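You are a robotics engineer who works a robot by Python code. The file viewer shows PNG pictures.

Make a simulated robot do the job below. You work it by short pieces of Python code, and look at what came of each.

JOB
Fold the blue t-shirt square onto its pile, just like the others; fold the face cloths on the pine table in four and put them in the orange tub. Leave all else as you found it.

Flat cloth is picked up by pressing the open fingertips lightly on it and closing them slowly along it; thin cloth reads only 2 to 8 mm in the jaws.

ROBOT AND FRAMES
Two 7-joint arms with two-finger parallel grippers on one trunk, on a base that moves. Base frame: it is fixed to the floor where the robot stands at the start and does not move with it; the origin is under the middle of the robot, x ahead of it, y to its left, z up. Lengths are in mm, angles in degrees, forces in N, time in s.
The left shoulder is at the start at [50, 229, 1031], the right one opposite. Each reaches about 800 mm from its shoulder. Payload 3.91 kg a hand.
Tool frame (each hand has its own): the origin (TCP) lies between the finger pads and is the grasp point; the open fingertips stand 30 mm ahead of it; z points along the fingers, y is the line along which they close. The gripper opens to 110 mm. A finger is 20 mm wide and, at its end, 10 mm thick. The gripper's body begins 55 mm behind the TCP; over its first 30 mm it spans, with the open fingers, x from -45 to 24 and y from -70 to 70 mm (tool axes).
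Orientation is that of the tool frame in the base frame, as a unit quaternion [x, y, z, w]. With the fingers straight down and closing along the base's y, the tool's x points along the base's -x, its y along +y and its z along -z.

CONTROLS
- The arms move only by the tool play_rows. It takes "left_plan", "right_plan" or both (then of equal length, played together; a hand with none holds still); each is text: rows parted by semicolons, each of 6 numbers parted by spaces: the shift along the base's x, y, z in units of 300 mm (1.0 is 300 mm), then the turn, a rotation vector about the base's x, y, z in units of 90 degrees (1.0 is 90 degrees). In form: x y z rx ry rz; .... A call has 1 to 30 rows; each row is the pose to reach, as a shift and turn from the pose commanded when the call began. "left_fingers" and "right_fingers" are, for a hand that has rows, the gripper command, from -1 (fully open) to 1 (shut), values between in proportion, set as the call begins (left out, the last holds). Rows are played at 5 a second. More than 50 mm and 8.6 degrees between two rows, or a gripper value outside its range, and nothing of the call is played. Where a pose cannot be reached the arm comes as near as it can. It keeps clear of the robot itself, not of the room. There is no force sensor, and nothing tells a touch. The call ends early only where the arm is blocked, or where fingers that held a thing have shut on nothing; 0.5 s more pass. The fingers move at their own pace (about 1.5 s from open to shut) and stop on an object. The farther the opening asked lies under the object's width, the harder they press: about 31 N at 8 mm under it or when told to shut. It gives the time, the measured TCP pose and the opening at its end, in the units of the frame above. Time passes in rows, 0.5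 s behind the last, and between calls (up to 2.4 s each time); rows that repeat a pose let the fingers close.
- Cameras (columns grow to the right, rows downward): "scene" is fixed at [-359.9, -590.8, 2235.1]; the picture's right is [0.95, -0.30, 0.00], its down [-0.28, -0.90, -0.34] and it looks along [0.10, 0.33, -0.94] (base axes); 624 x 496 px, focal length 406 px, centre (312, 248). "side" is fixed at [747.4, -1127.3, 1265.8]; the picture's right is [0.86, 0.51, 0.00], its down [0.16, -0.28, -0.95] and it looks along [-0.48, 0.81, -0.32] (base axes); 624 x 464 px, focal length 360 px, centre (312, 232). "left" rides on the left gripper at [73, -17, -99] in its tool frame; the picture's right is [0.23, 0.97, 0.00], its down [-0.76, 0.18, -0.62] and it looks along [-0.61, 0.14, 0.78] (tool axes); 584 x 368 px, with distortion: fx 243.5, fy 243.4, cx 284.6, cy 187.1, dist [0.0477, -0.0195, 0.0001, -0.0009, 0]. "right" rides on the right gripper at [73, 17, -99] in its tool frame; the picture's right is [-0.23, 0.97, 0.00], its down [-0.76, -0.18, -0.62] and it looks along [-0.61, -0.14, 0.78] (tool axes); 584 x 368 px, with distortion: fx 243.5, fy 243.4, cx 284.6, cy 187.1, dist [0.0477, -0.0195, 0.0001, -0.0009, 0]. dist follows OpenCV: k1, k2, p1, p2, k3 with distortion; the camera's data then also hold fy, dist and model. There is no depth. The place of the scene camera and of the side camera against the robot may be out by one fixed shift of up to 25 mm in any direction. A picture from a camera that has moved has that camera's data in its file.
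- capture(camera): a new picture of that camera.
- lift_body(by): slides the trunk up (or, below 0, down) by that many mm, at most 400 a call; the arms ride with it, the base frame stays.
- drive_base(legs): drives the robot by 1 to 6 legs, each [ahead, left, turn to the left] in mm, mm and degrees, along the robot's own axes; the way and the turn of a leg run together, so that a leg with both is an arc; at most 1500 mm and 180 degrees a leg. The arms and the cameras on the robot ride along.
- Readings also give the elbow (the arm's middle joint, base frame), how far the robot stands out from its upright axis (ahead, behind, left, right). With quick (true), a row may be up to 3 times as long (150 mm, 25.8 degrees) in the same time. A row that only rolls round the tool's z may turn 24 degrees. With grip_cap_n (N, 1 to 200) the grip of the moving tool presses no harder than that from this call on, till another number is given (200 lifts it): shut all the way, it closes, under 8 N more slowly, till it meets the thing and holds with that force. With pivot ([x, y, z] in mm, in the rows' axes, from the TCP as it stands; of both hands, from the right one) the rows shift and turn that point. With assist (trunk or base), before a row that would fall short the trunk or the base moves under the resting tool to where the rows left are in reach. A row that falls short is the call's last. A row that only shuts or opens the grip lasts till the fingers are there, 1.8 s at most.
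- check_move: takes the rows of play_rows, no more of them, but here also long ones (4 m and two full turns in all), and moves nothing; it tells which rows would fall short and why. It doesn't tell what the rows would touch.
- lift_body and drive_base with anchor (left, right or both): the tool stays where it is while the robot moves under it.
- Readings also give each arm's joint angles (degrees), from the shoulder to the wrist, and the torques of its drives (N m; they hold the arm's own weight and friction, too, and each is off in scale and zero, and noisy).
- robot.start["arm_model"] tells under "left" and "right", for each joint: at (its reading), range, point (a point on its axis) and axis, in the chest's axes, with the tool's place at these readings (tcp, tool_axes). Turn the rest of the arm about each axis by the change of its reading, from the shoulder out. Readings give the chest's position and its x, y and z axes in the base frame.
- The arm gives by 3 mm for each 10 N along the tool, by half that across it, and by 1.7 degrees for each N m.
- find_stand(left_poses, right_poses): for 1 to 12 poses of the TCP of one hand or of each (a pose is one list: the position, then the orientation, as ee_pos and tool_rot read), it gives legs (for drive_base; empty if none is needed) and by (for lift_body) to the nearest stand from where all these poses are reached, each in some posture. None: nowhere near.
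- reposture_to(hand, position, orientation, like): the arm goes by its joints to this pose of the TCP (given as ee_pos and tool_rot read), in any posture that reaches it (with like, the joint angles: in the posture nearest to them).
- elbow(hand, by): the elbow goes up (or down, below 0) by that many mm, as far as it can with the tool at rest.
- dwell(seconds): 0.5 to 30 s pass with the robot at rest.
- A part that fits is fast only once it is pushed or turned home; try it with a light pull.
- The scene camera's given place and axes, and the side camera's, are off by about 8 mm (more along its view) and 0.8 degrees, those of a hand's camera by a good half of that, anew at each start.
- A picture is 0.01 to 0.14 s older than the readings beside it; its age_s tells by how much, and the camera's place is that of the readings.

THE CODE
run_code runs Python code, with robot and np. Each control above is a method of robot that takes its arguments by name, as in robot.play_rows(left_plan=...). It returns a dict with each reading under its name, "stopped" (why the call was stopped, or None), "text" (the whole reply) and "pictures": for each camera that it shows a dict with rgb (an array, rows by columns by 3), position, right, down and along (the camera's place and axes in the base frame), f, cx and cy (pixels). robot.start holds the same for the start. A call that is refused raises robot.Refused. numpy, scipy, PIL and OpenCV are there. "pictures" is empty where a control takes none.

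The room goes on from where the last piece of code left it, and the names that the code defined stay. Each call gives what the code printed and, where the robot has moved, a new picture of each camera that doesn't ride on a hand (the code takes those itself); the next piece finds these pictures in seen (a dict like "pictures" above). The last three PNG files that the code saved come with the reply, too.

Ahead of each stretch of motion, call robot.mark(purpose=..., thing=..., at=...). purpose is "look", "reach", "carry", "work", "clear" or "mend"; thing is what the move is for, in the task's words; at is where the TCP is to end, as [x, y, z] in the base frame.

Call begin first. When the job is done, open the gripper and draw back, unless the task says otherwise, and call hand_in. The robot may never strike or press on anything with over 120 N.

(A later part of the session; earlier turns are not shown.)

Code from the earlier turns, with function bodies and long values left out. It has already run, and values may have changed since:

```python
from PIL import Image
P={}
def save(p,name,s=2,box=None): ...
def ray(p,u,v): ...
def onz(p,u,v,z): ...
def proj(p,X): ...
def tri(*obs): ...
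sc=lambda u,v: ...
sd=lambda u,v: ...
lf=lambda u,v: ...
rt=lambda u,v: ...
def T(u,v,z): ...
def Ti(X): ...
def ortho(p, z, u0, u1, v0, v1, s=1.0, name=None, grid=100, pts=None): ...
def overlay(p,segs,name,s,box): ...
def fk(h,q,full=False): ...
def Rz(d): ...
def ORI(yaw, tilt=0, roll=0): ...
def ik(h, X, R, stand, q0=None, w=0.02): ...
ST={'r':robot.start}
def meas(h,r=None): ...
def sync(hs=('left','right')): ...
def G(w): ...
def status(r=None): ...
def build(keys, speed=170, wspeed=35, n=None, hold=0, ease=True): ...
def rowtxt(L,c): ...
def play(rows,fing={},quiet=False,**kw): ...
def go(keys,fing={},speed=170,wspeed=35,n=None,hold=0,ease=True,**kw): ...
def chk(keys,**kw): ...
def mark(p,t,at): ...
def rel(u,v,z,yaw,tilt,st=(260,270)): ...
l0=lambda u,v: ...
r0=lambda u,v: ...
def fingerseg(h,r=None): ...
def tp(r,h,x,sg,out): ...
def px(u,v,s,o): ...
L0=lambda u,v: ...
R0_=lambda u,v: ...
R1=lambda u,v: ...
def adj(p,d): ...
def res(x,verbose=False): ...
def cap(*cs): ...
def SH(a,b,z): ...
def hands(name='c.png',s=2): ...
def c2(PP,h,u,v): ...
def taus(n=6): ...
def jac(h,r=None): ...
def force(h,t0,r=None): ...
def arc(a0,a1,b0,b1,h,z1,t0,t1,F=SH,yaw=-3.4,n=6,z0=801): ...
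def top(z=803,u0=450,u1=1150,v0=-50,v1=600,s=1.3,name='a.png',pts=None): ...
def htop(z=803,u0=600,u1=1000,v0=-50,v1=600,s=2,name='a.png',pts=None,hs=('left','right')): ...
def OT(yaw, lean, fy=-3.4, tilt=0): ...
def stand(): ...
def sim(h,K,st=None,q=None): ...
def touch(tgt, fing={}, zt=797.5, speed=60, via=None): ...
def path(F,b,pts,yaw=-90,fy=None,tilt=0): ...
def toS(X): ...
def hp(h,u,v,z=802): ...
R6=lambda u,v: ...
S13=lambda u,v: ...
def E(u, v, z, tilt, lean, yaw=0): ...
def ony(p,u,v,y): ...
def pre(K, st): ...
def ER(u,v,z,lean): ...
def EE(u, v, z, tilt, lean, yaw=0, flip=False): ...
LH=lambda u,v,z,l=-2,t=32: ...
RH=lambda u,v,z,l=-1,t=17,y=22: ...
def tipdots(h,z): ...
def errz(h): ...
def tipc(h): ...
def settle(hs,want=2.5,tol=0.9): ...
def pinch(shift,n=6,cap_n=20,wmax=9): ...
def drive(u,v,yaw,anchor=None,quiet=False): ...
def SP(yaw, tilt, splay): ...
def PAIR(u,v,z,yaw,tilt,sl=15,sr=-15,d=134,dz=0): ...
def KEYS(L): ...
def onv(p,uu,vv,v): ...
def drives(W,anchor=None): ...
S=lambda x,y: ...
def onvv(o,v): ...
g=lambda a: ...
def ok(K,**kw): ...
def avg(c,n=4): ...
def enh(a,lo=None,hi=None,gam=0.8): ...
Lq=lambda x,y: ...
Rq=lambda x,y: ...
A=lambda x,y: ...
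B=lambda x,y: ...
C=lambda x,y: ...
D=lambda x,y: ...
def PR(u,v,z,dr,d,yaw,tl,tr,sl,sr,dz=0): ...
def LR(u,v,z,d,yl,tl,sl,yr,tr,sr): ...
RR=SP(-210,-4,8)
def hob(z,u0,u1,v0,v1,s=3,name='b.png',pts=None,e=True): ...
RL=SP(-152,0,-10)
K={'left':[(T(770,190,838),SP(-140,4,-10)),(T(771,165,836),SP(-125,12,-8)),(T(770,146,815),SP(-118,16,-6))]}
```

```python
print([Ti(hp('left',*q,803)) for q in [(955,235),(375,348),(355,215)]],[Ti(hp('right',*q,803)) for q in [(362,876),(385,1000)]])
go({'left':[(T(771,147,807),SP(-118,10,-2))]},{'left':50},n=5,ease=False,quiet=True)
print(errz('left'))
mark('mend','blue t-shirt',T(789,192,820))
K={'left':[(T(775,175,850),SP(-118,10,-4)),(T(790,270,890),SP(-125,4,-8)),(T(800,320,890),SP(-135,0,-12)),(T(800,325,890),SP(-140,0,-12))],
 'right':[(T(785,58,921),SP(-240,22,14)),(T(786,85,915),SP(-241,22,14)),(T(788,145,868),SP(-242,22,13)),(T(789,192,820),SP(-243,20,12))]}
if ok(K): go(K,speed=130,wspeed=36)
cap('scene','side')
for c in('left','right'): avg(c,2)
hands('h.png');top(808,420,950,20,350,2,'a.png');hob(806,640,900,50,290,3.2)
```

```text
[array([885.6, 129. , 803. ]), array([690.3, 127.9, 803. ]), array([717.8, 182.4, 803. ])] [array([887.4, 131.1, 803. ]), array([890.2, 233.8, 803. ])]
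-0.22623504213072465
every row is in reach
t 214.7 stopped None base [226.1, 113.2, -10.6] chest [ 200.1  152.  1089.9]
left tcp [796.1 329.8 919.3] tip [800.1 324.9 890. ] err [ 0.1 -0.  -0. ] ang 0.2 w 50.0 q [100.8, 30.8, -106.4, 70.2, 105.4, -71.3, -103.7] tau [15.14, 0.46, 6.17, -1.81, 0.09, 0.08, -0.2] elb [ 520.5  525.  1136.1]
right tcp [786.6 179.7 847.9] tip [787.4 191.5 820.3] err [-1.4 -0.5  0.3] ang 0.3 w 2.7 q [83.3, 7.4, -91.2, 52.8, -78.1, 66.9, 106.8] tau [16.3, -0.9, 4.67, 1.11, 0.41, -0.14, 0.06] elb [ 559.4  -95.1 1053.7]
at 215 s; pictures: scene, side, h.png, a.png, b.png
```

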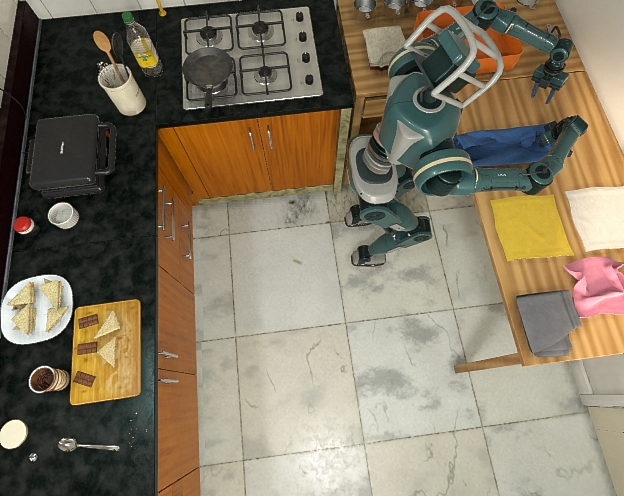

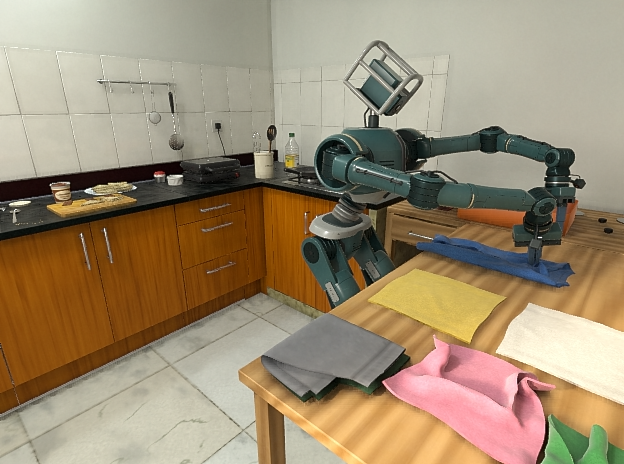

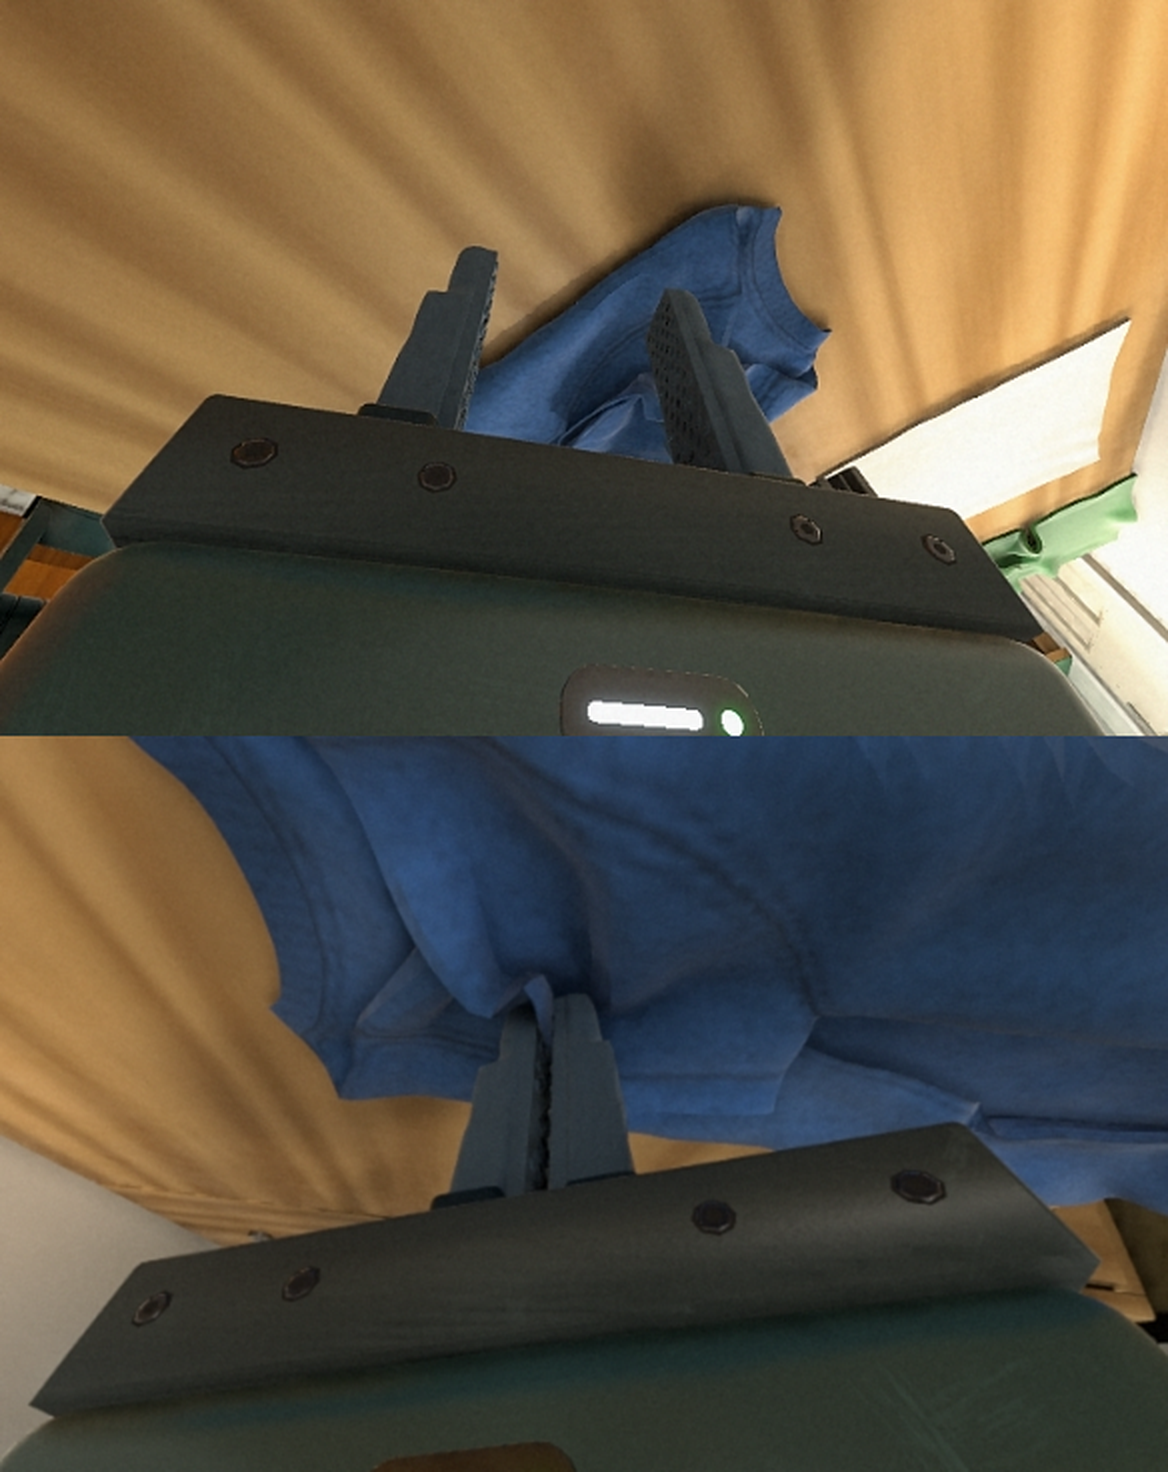

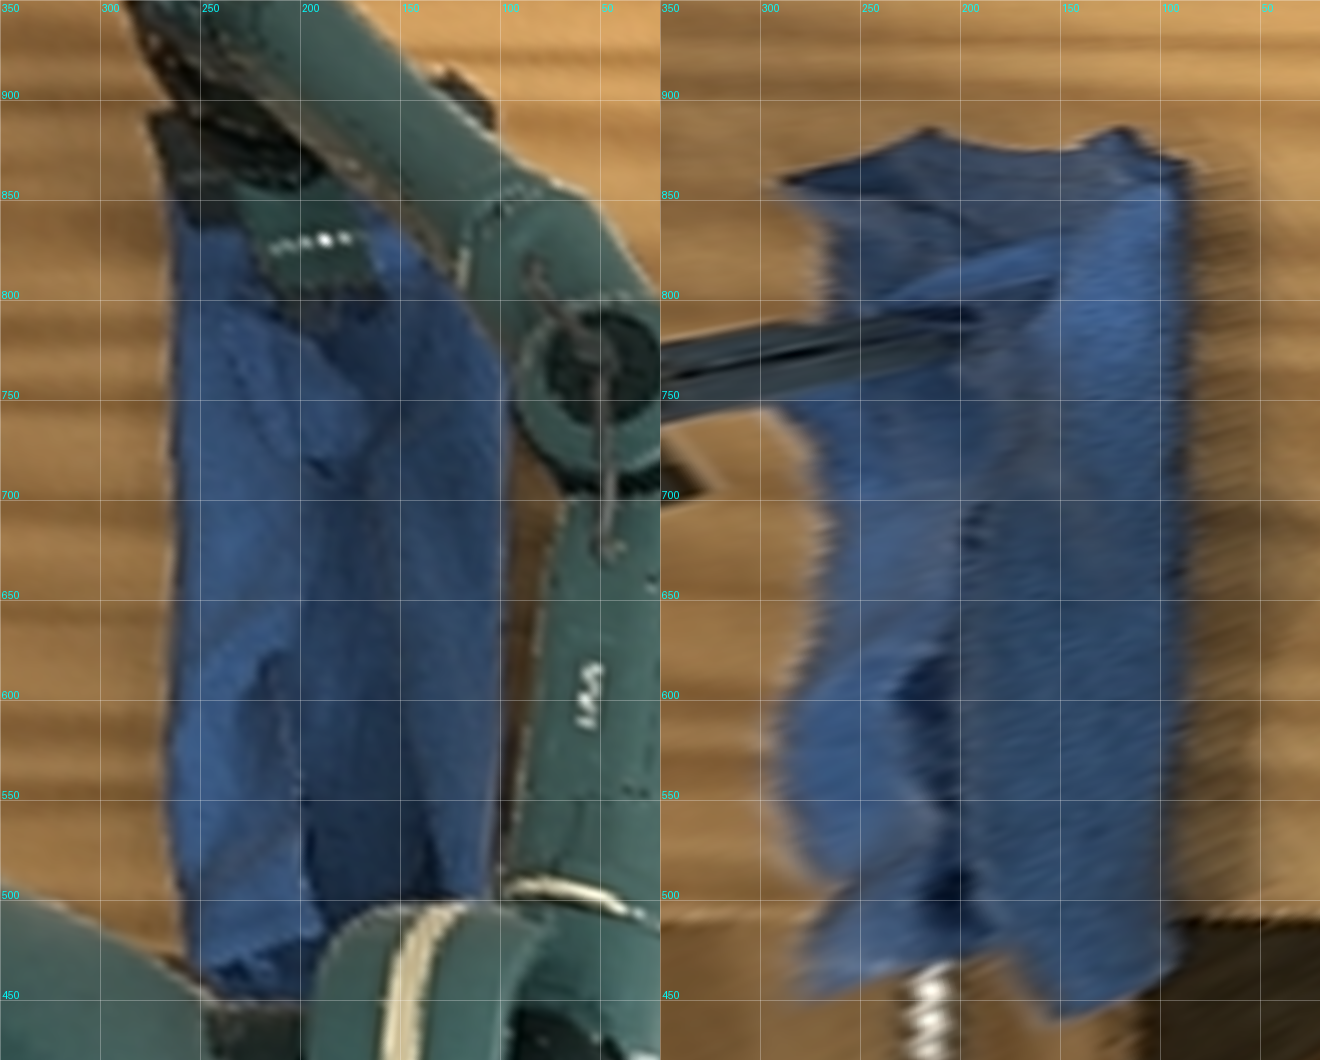

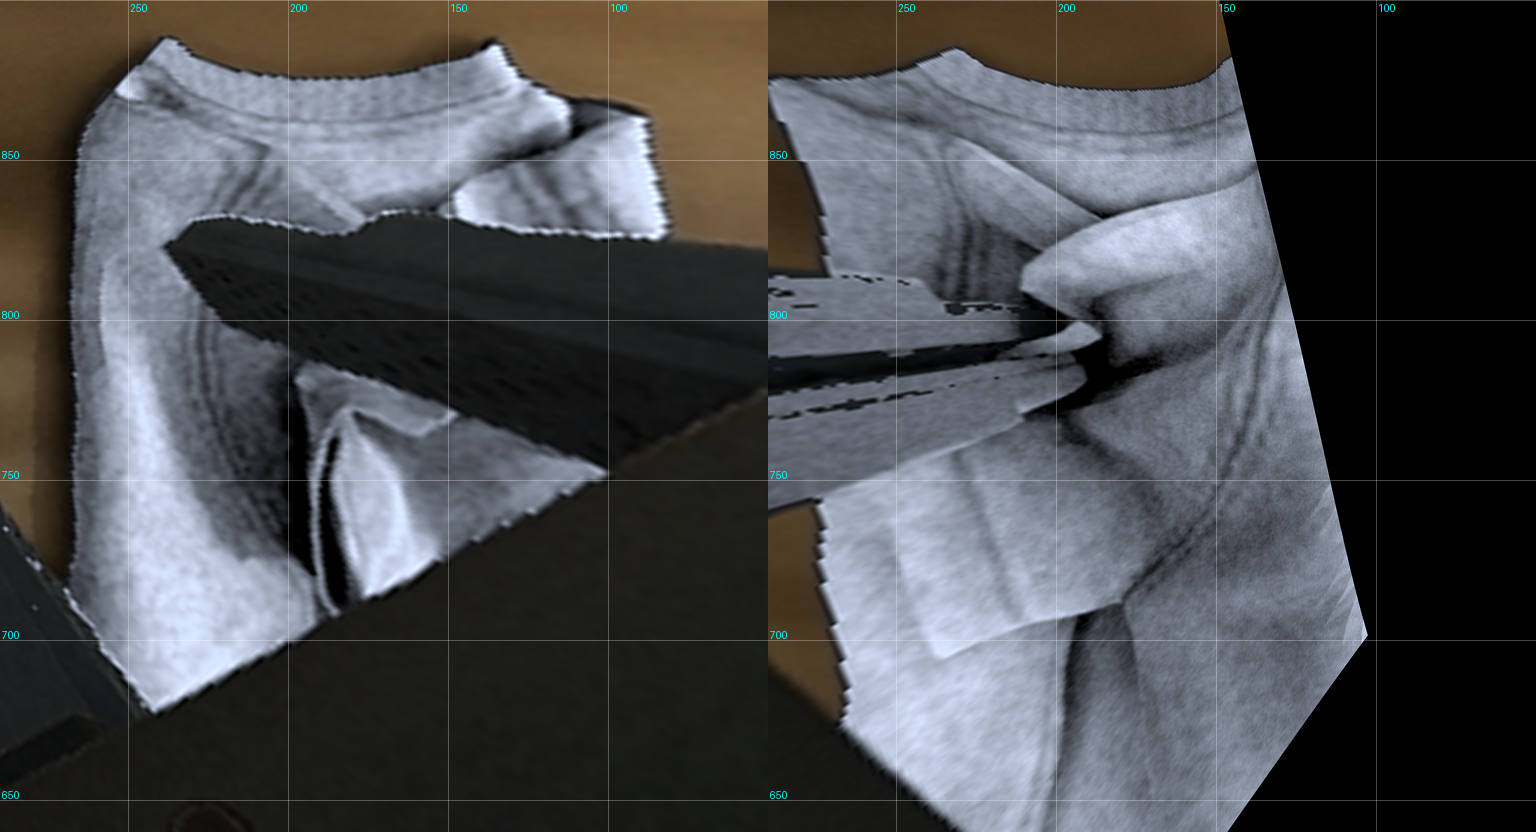

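```python
mark('clear','blue t-shirt',T(830,100,890))
go({'right':[(T(787,198,811),SP(-243,12,6))]},{'right':46},n=4,ease=False,quiet=True)
K={'right':[(T(784,218,818),SP(-243,12,6)),(T(795,190,870),SP(-225,4,10)),(T(815,105,890),SP(-180,-6,14))],
   'left':[(T(802,322,890),SP(-141,0,-12)),(T(808,305,890),SP(-152,-2,-12)),(T(815,270,890),SP(-168,-4,-12))]}
if ok(K): go(K,{'left':40},speed=130,wspeed=42)
cap('scene','side')
for c in('left','right'): avg(c,2)
save(P['side'],'d.png',7,(400,200,600,300));top(808,420,950,20,350,2,'a.png');hob(808,620,910,60,300,3.2)
```

```text
every row is in reach
t 219.5 stopped None base [226.1, 113.3, -10.6] chest [ 200.1  152.1 1090.2]
left tcp [811.4 275.  919.2] tip [814.7 269.1 890. ] err [-0.3 -0.7 -0.1] ang 0.4 w 40.1 q [97.8, 21.7, -102.6, 60.8, 106.3, -73.4, -131.8] tau [16.29, 0.97, 5.69, -1.46, 0.08, 0.19, -0.17] elb [ 541.4  479.1 1126. ]
right tcp [810.8  98.  919.3] tip [813.8 105.2 890.3] err [-1.2  0.3  0.4] ang 0.2 w 45.6 q [91.8, 14.6, -90.9, 56.6, -81.8, 77.0, 40.7] tau [17.33, -1.26, 4.53, 0.37, 0.17, -0.08, 0.06] elb [ 555.9 -134.3 1098.9]
at 219 s; pictures: scene, side, d.png, a.png, b.png
```

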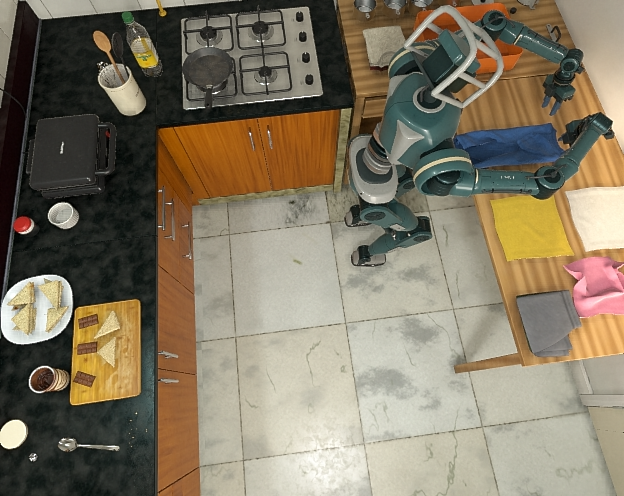

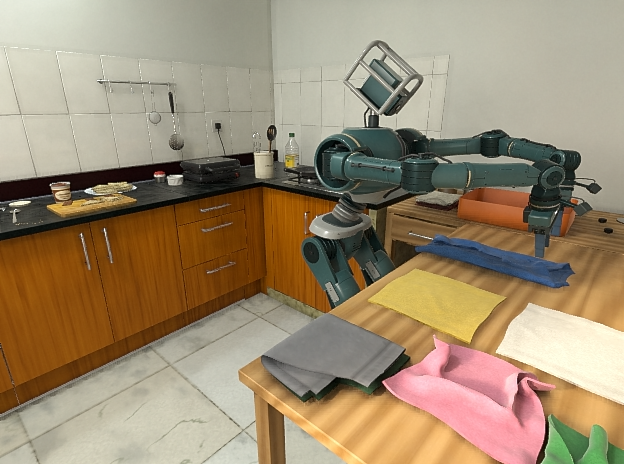

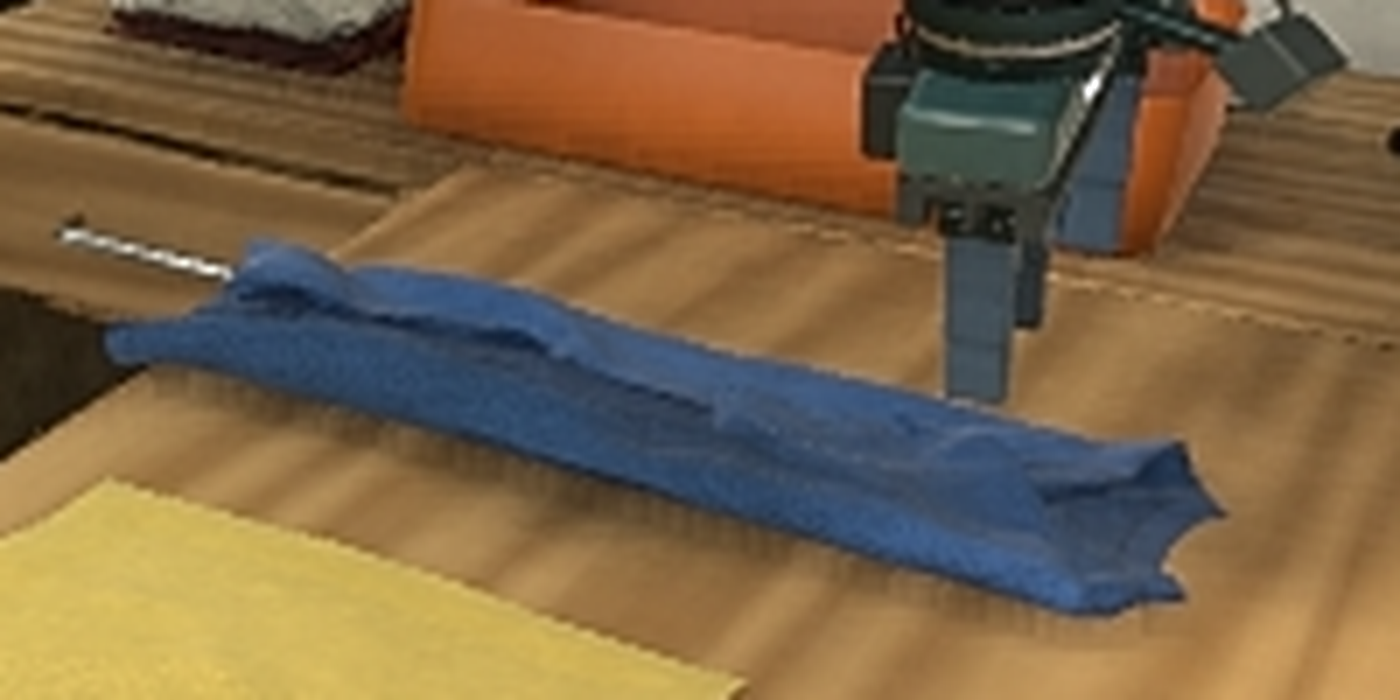

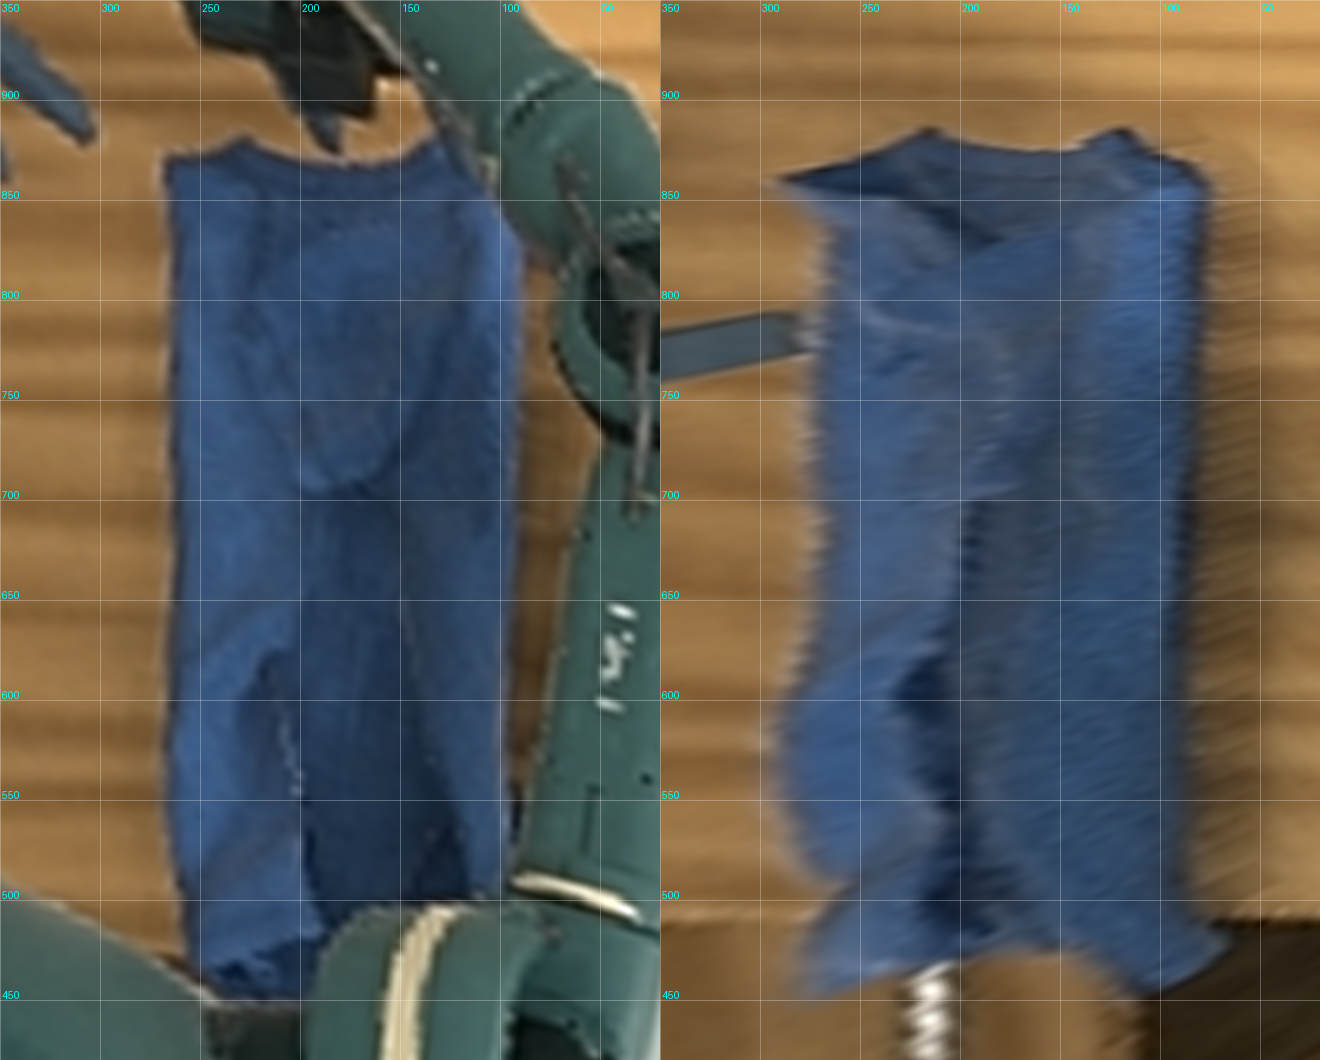

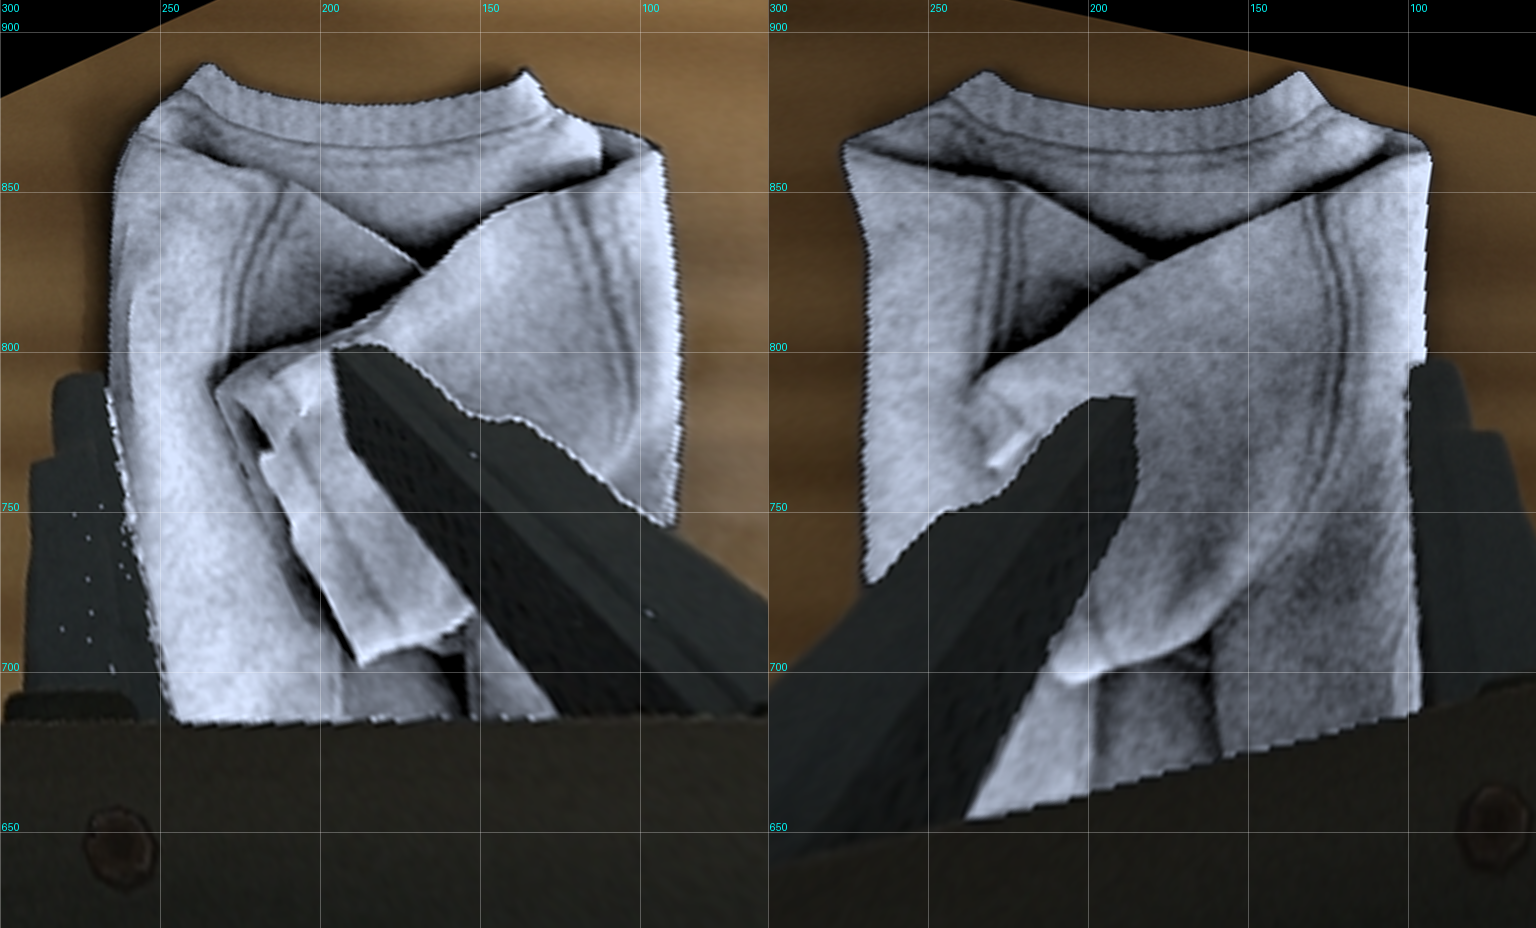

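```python
mark('work','blue t-shirt',T(600,180,865))
K=KEYS([LR(600,182,868,140,-180,12,-20,-180,12,20)])
K2=KEYS([LR(600,182,868,140,-180,12,-20,-180,12,20),LR(560,182,810,100,-180,18,-24,-180,18,24),LR(470,182,808,90,-180,28,-24,-180,28,24)])
for h in K2: sim(h,K2[h])
if ok(K2): go(K,{'left':20,'right':20},speed=170)
cap('scene','side')
for c in('left','right'): avg(c,2)
hands('h.png');hob(808,420,700,60,300,3.2)
```

```text
left [600. 252. 868.] [  97.   43. -103.  106.  114.  -70. -121.] 0.0 0.0 [ 486.2  579.8 1115.5]
left [560. 232. 810.] [  89.   43. -105.  109.  113.  -62. -121.] 0.0 0.0 [ 488.2  578.8 1080.6]
left [470. 227. 808.] [  87.   46. -108.  120.  114.  -60. -113.] 0.0 0.0 [ 477.2  590.9 1072.3]
right [600. 112. 868.] [ 89.  35. -92. 104. -73.  73.  68.] 0.0 0.0 [ 518.  -236.4 1083.7]
right [560. 132. 810.] [ 81.  35. -95. 106. -75.  65.  69.] 0.0 0.0 [ 515.  -235.  1045.1]
right [470. 137. 808.] [ 78.  37. -97. 117. -73.  63.  78.] 0.0 0.0 [ 507.3 -243.7 1033.5]
every row is in reach
t 221.5 stopped None base [226.1, 113.2, -10.6] chest [ 200.2  152.  1090.1]
left tcp [605.6 262.6 895.3] tip [599.7 252.3 867.8] err [-0.2  0.3 -0.3] ang 0.2 w 20.1 q [98.2, 43.0, -104.1, 106.3, 114.6, -68.6, -121.6] tau [12.33, -0.19, 6.7, -1.14, 0.47, -0.04, -0.25] elb [ 486.5  579.5 1119.9]
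right tcp [604.  101.1 895.9] tip [598.2 111.3 868.3] err [-1.9 -0.6  0.3] ang 0.2 w 19.7 q [87.7, 35.1, -90.7, 104.3, -74.1, 74.0, 69.0] tau [12.62, -0.96, 6.17, 0.89, 0.41, -0.04, 0.0] elb [ 517.  -237.8 1078.9]
at 221 s; pictures: scene, side, h.png, b.png
```

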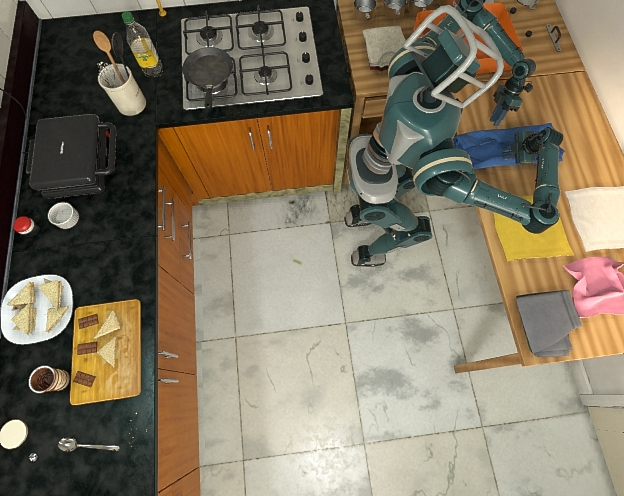

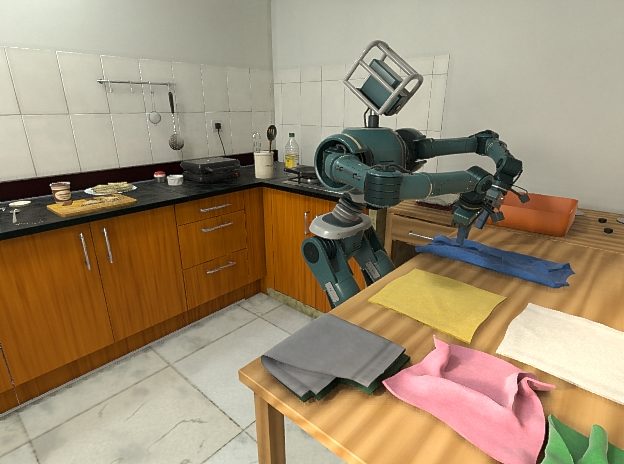

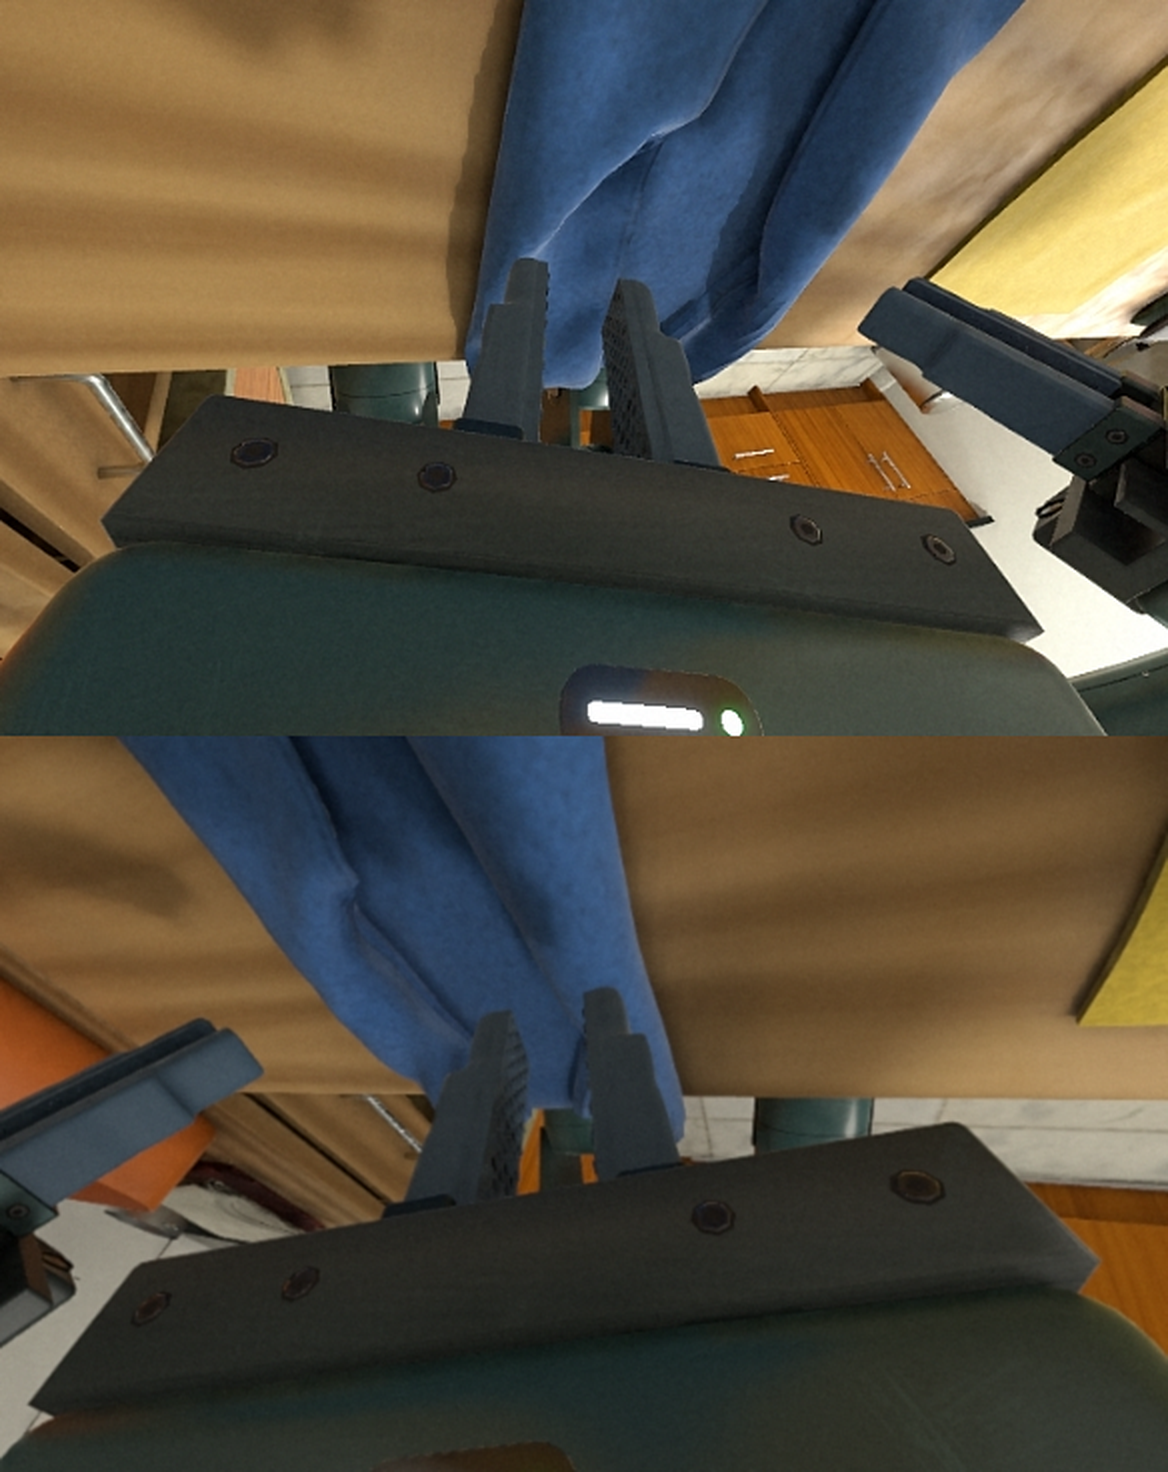

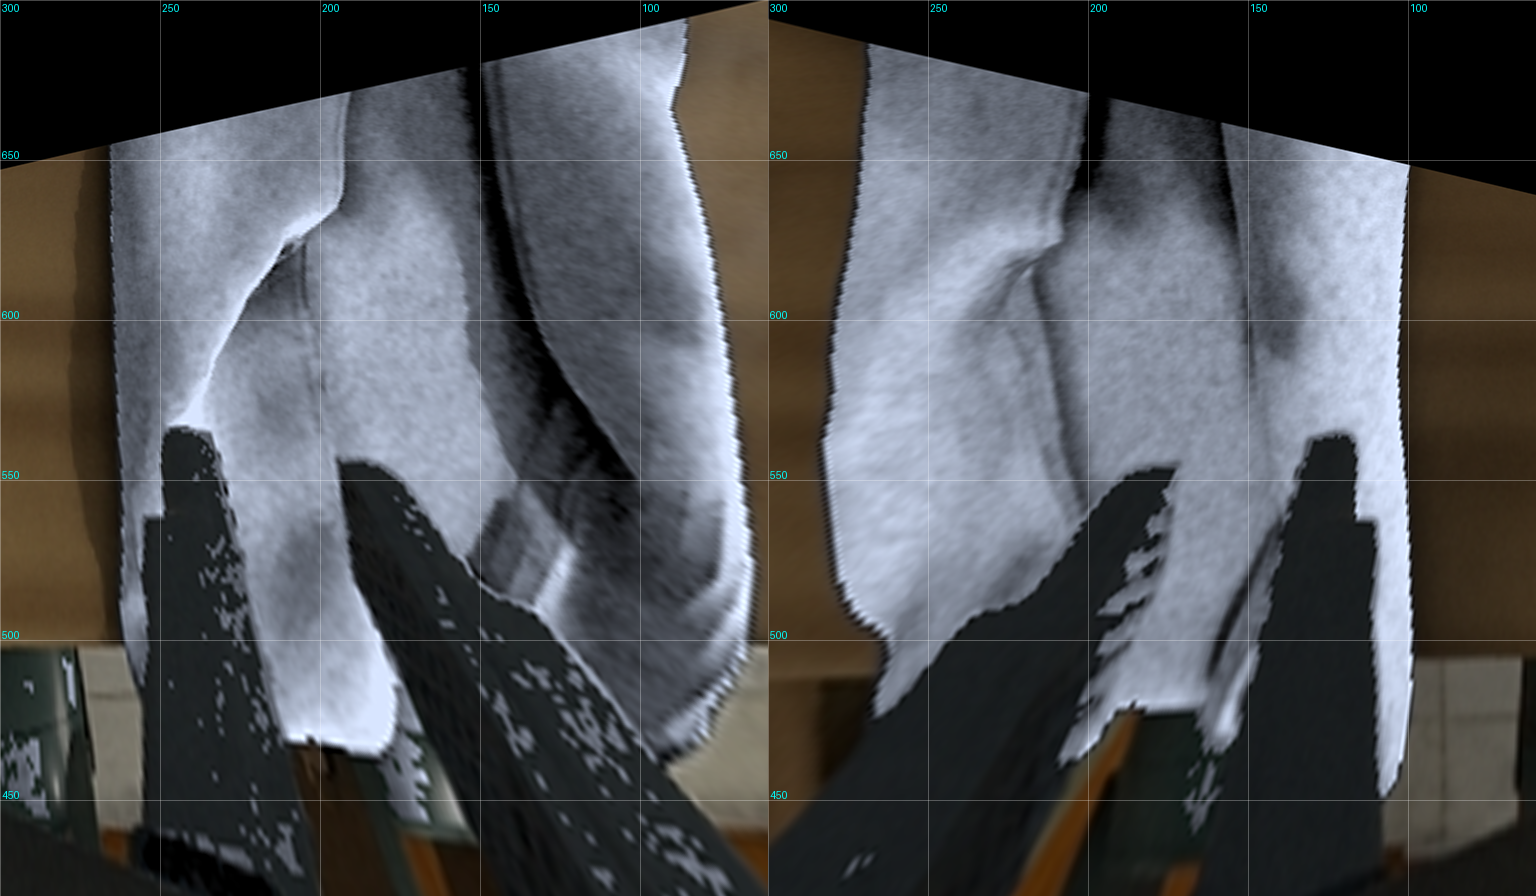

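```python
def two(l,r,tl,s): return {'left':(T(*l),SP(-180,tl,-s)),'right':(T(*r),SP(-180,tl,s))}
K=KEYS([two((655,240,835),(655,120,835),0,16),two((650,240,808),(650,120,808),-4,15),two((610,243,806),(610,117,806),-4,15),two((492,251,806),(492,109,806),2,14),two((480,252,850),(480,108,850),6,14)])
for h in K: sim(h,K[h])
if ok(K):
    mark('work','blue t-shirt',T(490,180,806))
    go(K,{'left':0,'right':0},speed=130)
cap('scene','side')
save(P['side'],'d.png',7,(400,200,600,300));top(808,420,950,20,350,2,'a.png')
```

```text
left [655. 240. 835.] [  97.   37. -107.  102.  101.  -62. -119.] 0.0 0.0 [ 506.5  552.4 1117.4]
left [650. 240. 808.] [  95.   37. -110.  105.   92.  -58. -114.] 0.0 0.0 [ 506.2  554.  1108. ]
left [610. 243. 806.] [  96.   40. -111.  115.   88.  -57. -107.] 0.0 0.0 [ 495.6  568.8 1108.8]
left [492. 251. 806.] [  96.   45. -113.  135.   82.  -60.  -91.] 0.0 0.0 [ 477.4  590.7 1108. ]
left [480. 252. 850.] [ 101.   47. -108.  136.   95.  -64.  -94.] 0.0 0.0 [ 469.1  597.2 1126.1]
right [655. 120. 835.] [ 88.  30. -95.  99. -87.  69.  68.] 0.0 0.0 [ 530.7 -212.7 1077. ]
right [650. 120. 808.] [ 86.  30. -98. 102. -95.  66.  72.] 0.0 0.0 [ 529.5 -214.2 1068.5]
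right [610. 117. 806.] [ 86.  33. -99. 111. -99.  66.  79.] 0.0 0.0 [ 522.4 -227.4 1067.4]
right [492. 109. 806.] [  85.   36. -100.  131. -102.   69.   97.] 0.0 0.0 [ 513.5 -241.5 1061.9]
right [480. 108. 850.] [ 89.  37. -95. 132. -90.  72.  96.] 0.0 0.0 [ 512.7 -245.  1082.1]
every row is in reach
t 224.9 stopped None base [226.1, 113.2, -10.6] chest [ 200.1  152.1 1089.1]
left tcp [483.  259.  879.1] tip [480.  251.8 850.1] err [ 0.  -0.2  0.2] ang 0.2 w 0.0 q [103.1, 46.8, -110.0, 136.0, 95.9, -62.8, -94.3] tau [8.84, -0.45, 5.04, -0.88, 0.06, 0.17, -0.21] elb [ 470.   595.5 1134.1]
right tcp [481.9 100.7 879.7] tip [478.9 107.8 850.7] err [-1.1 -0.   0.8] ang 0.3 w 0.0 q [89.8, 36.6, -95.7, 132.2, -89.4, 71.4, 95.9] tau [9.91, -0.91, 4.83, 0.65, 0.09, -0.25, 0.04] elb [ 512.  -244.7 1086.1]
at 225 s; pictures: scene, side, d.png, a.png
```

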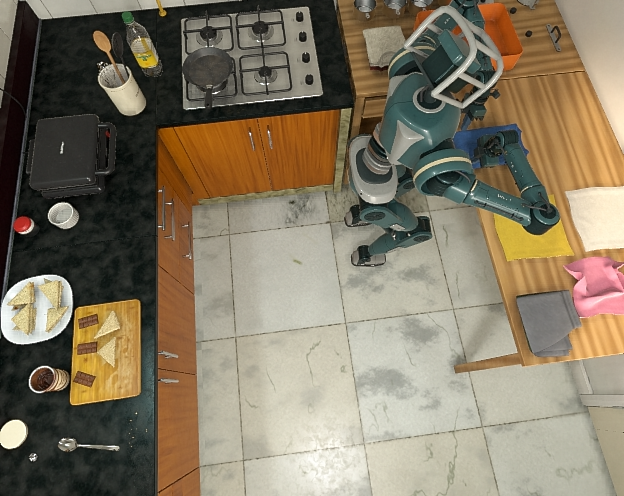

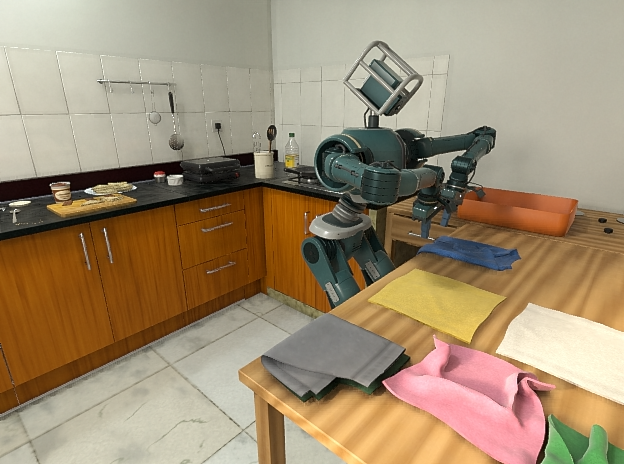

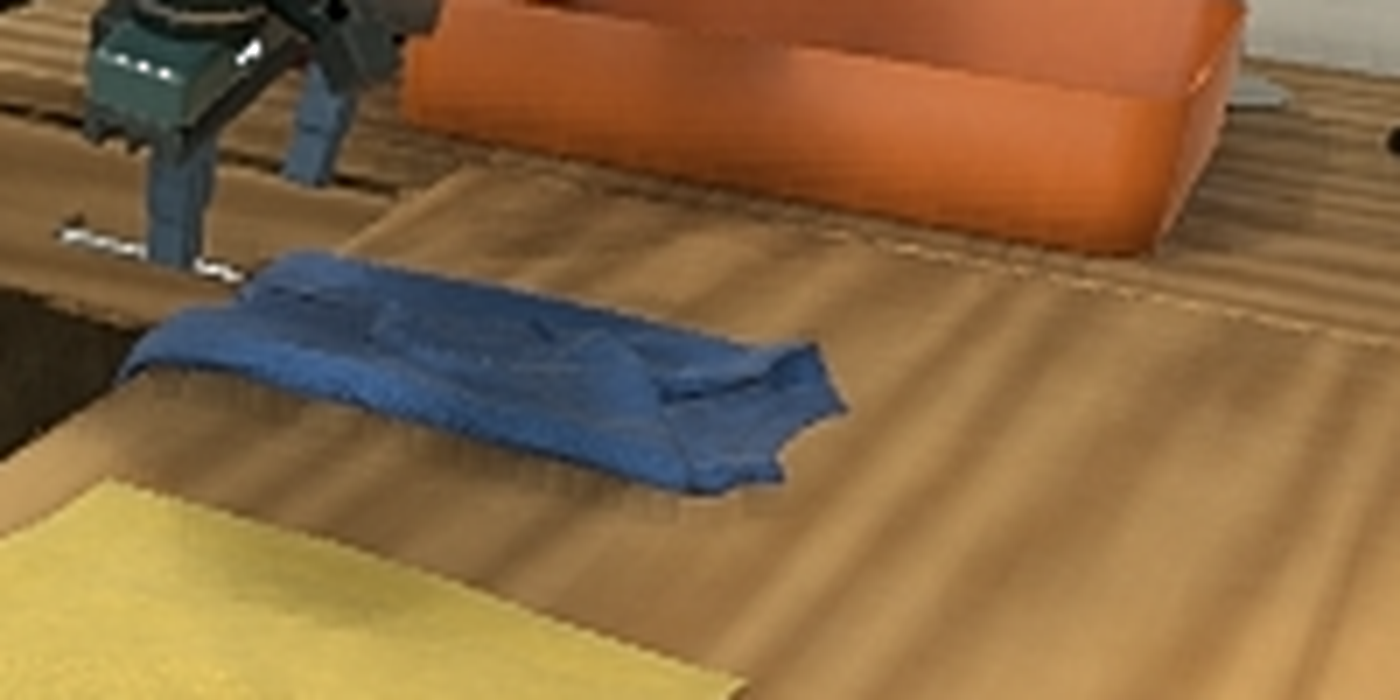

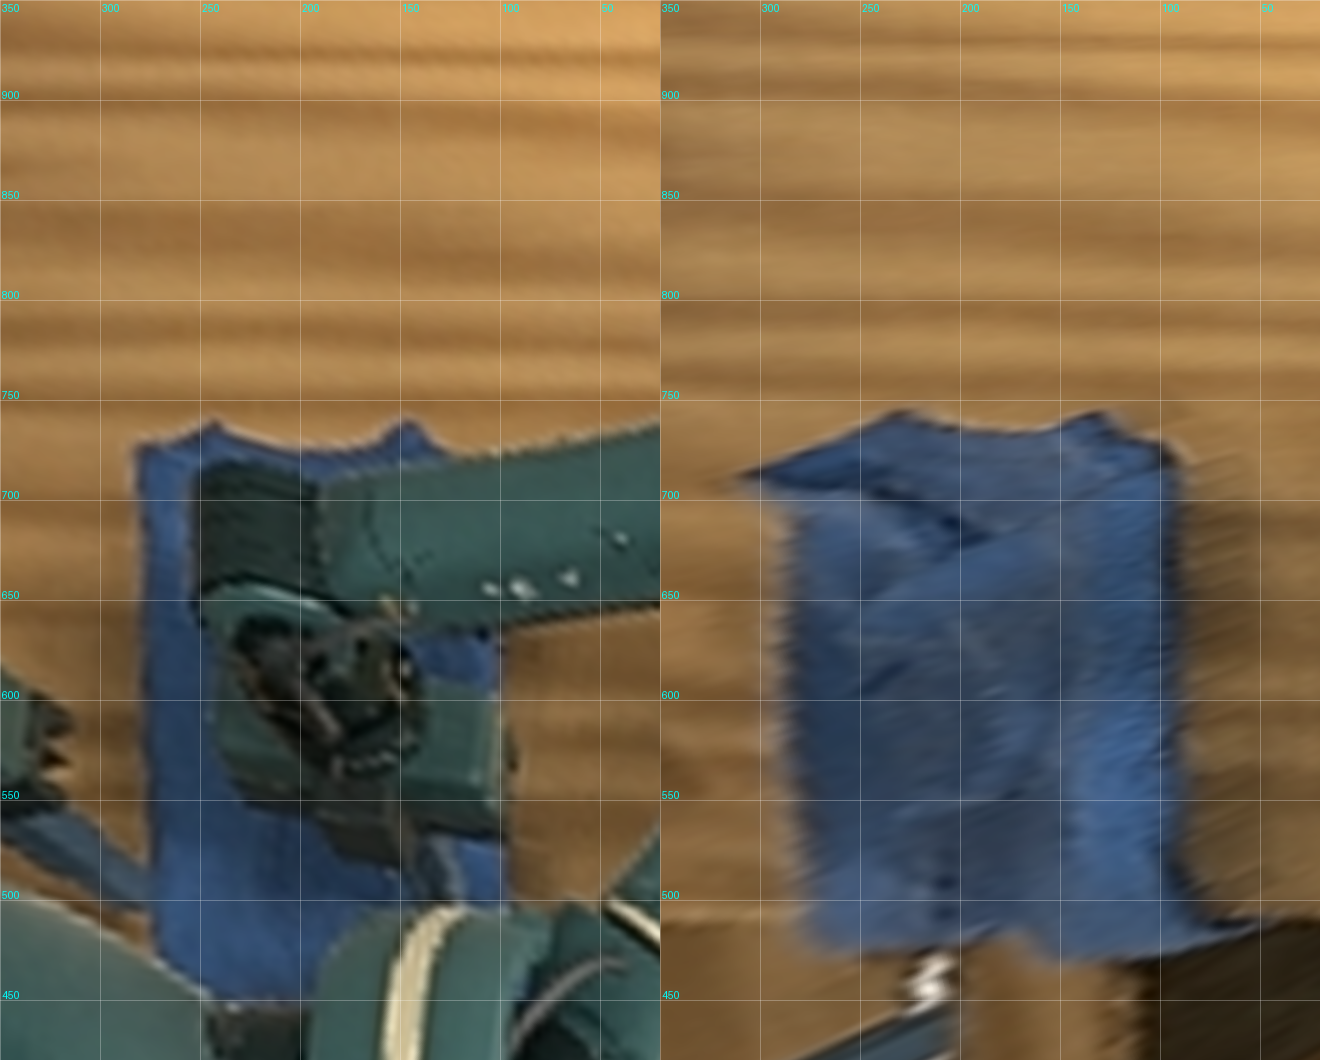

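```python
def SH2(u,z,lean,vl=264,vr=118,t=10,du=0): return {'left':(T(u,vl,z),SP(-90,t,-lean)),'right':(T(u+du,vr,z),SP(-90,-t,-lean))}
mid={'left':(T(600,262,880),SP(-135,10,-8)),'right':(T(600,112,880),SP(-135,-4,8))}
K=KEYS([mid,SH2(706,835,0)])
for h in K: sim(h,K[h])
if ok(KEYS([mid,SH2(706,835,0),SH2(706,800,0),SH2(780,812,10),SH2(850,812,20)])):
    mark('reach','blue t-shirt',T(706,191,800))
    go(K,{'left':38,'right':38},speed=170,wspeed=42)
cap('scene','side')
for c in('left','right'): avg(c,2)
hands('h.png');hob(806,600,780,70,310,3.2,pts=tipdots('left',0)+tipdots('right',0))
```

```text
left [600. 262. 880.] [ 107.   42. -109.  115.  105.  -67.  -67.] 0.0 0.0 [ 480.5  577.6 1153.6]
left [706. 264. 835.] [ 101.   30. -113.   88.  107.  -65.  -38.] 0.0 0.0 [ 520.7  523.7 1135.4]
right [600. 112. 880.] [ 93.  30. -92. 108. -83.  81.  33.] 0.0 0.0 [ 531.7 -210.4 1101.6]
right [706. 118. 835.] [ 88.  22. -93.  83. -87.  77. -29.] 0.0 0.0 [ 546.3 -173.9 1075.4]
every row is in reach
t 228.8 stopped None base [226.1, 113.2, -10.6] chest [ 200.2  152.1 1089. ]
left tcp [706.3 269.  864.5] tip [706.3 263.8 835. ] err [ 0.3 -0.2 -0. ] ang 0.1 w 38.1 q [101.2, 30.4, -113.2, 88.2, 107.2, -65.2, -38.3] tau [13.95, 0.36, 6.37, -1.33, 0.16, -0.01, -0.23] elb [ 521.8  524.2 1135. ]
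right tcp [705.1 112.3 864.9] tip [705.  117.6 835.4] err [-0.9 -0.5  0.4] ang 0.2 w 38.1 q [87.1, 22.3, -92.5, 83.5, -87.3, 77.4, -29.2] tau [14.53, -1.58, 5.95, 0.62, 0.31, 0.03, 0.05] elb [ 545.2 -174.3 1073. ]
at 229 s; pictures: scene, side, h.png, b.png
```

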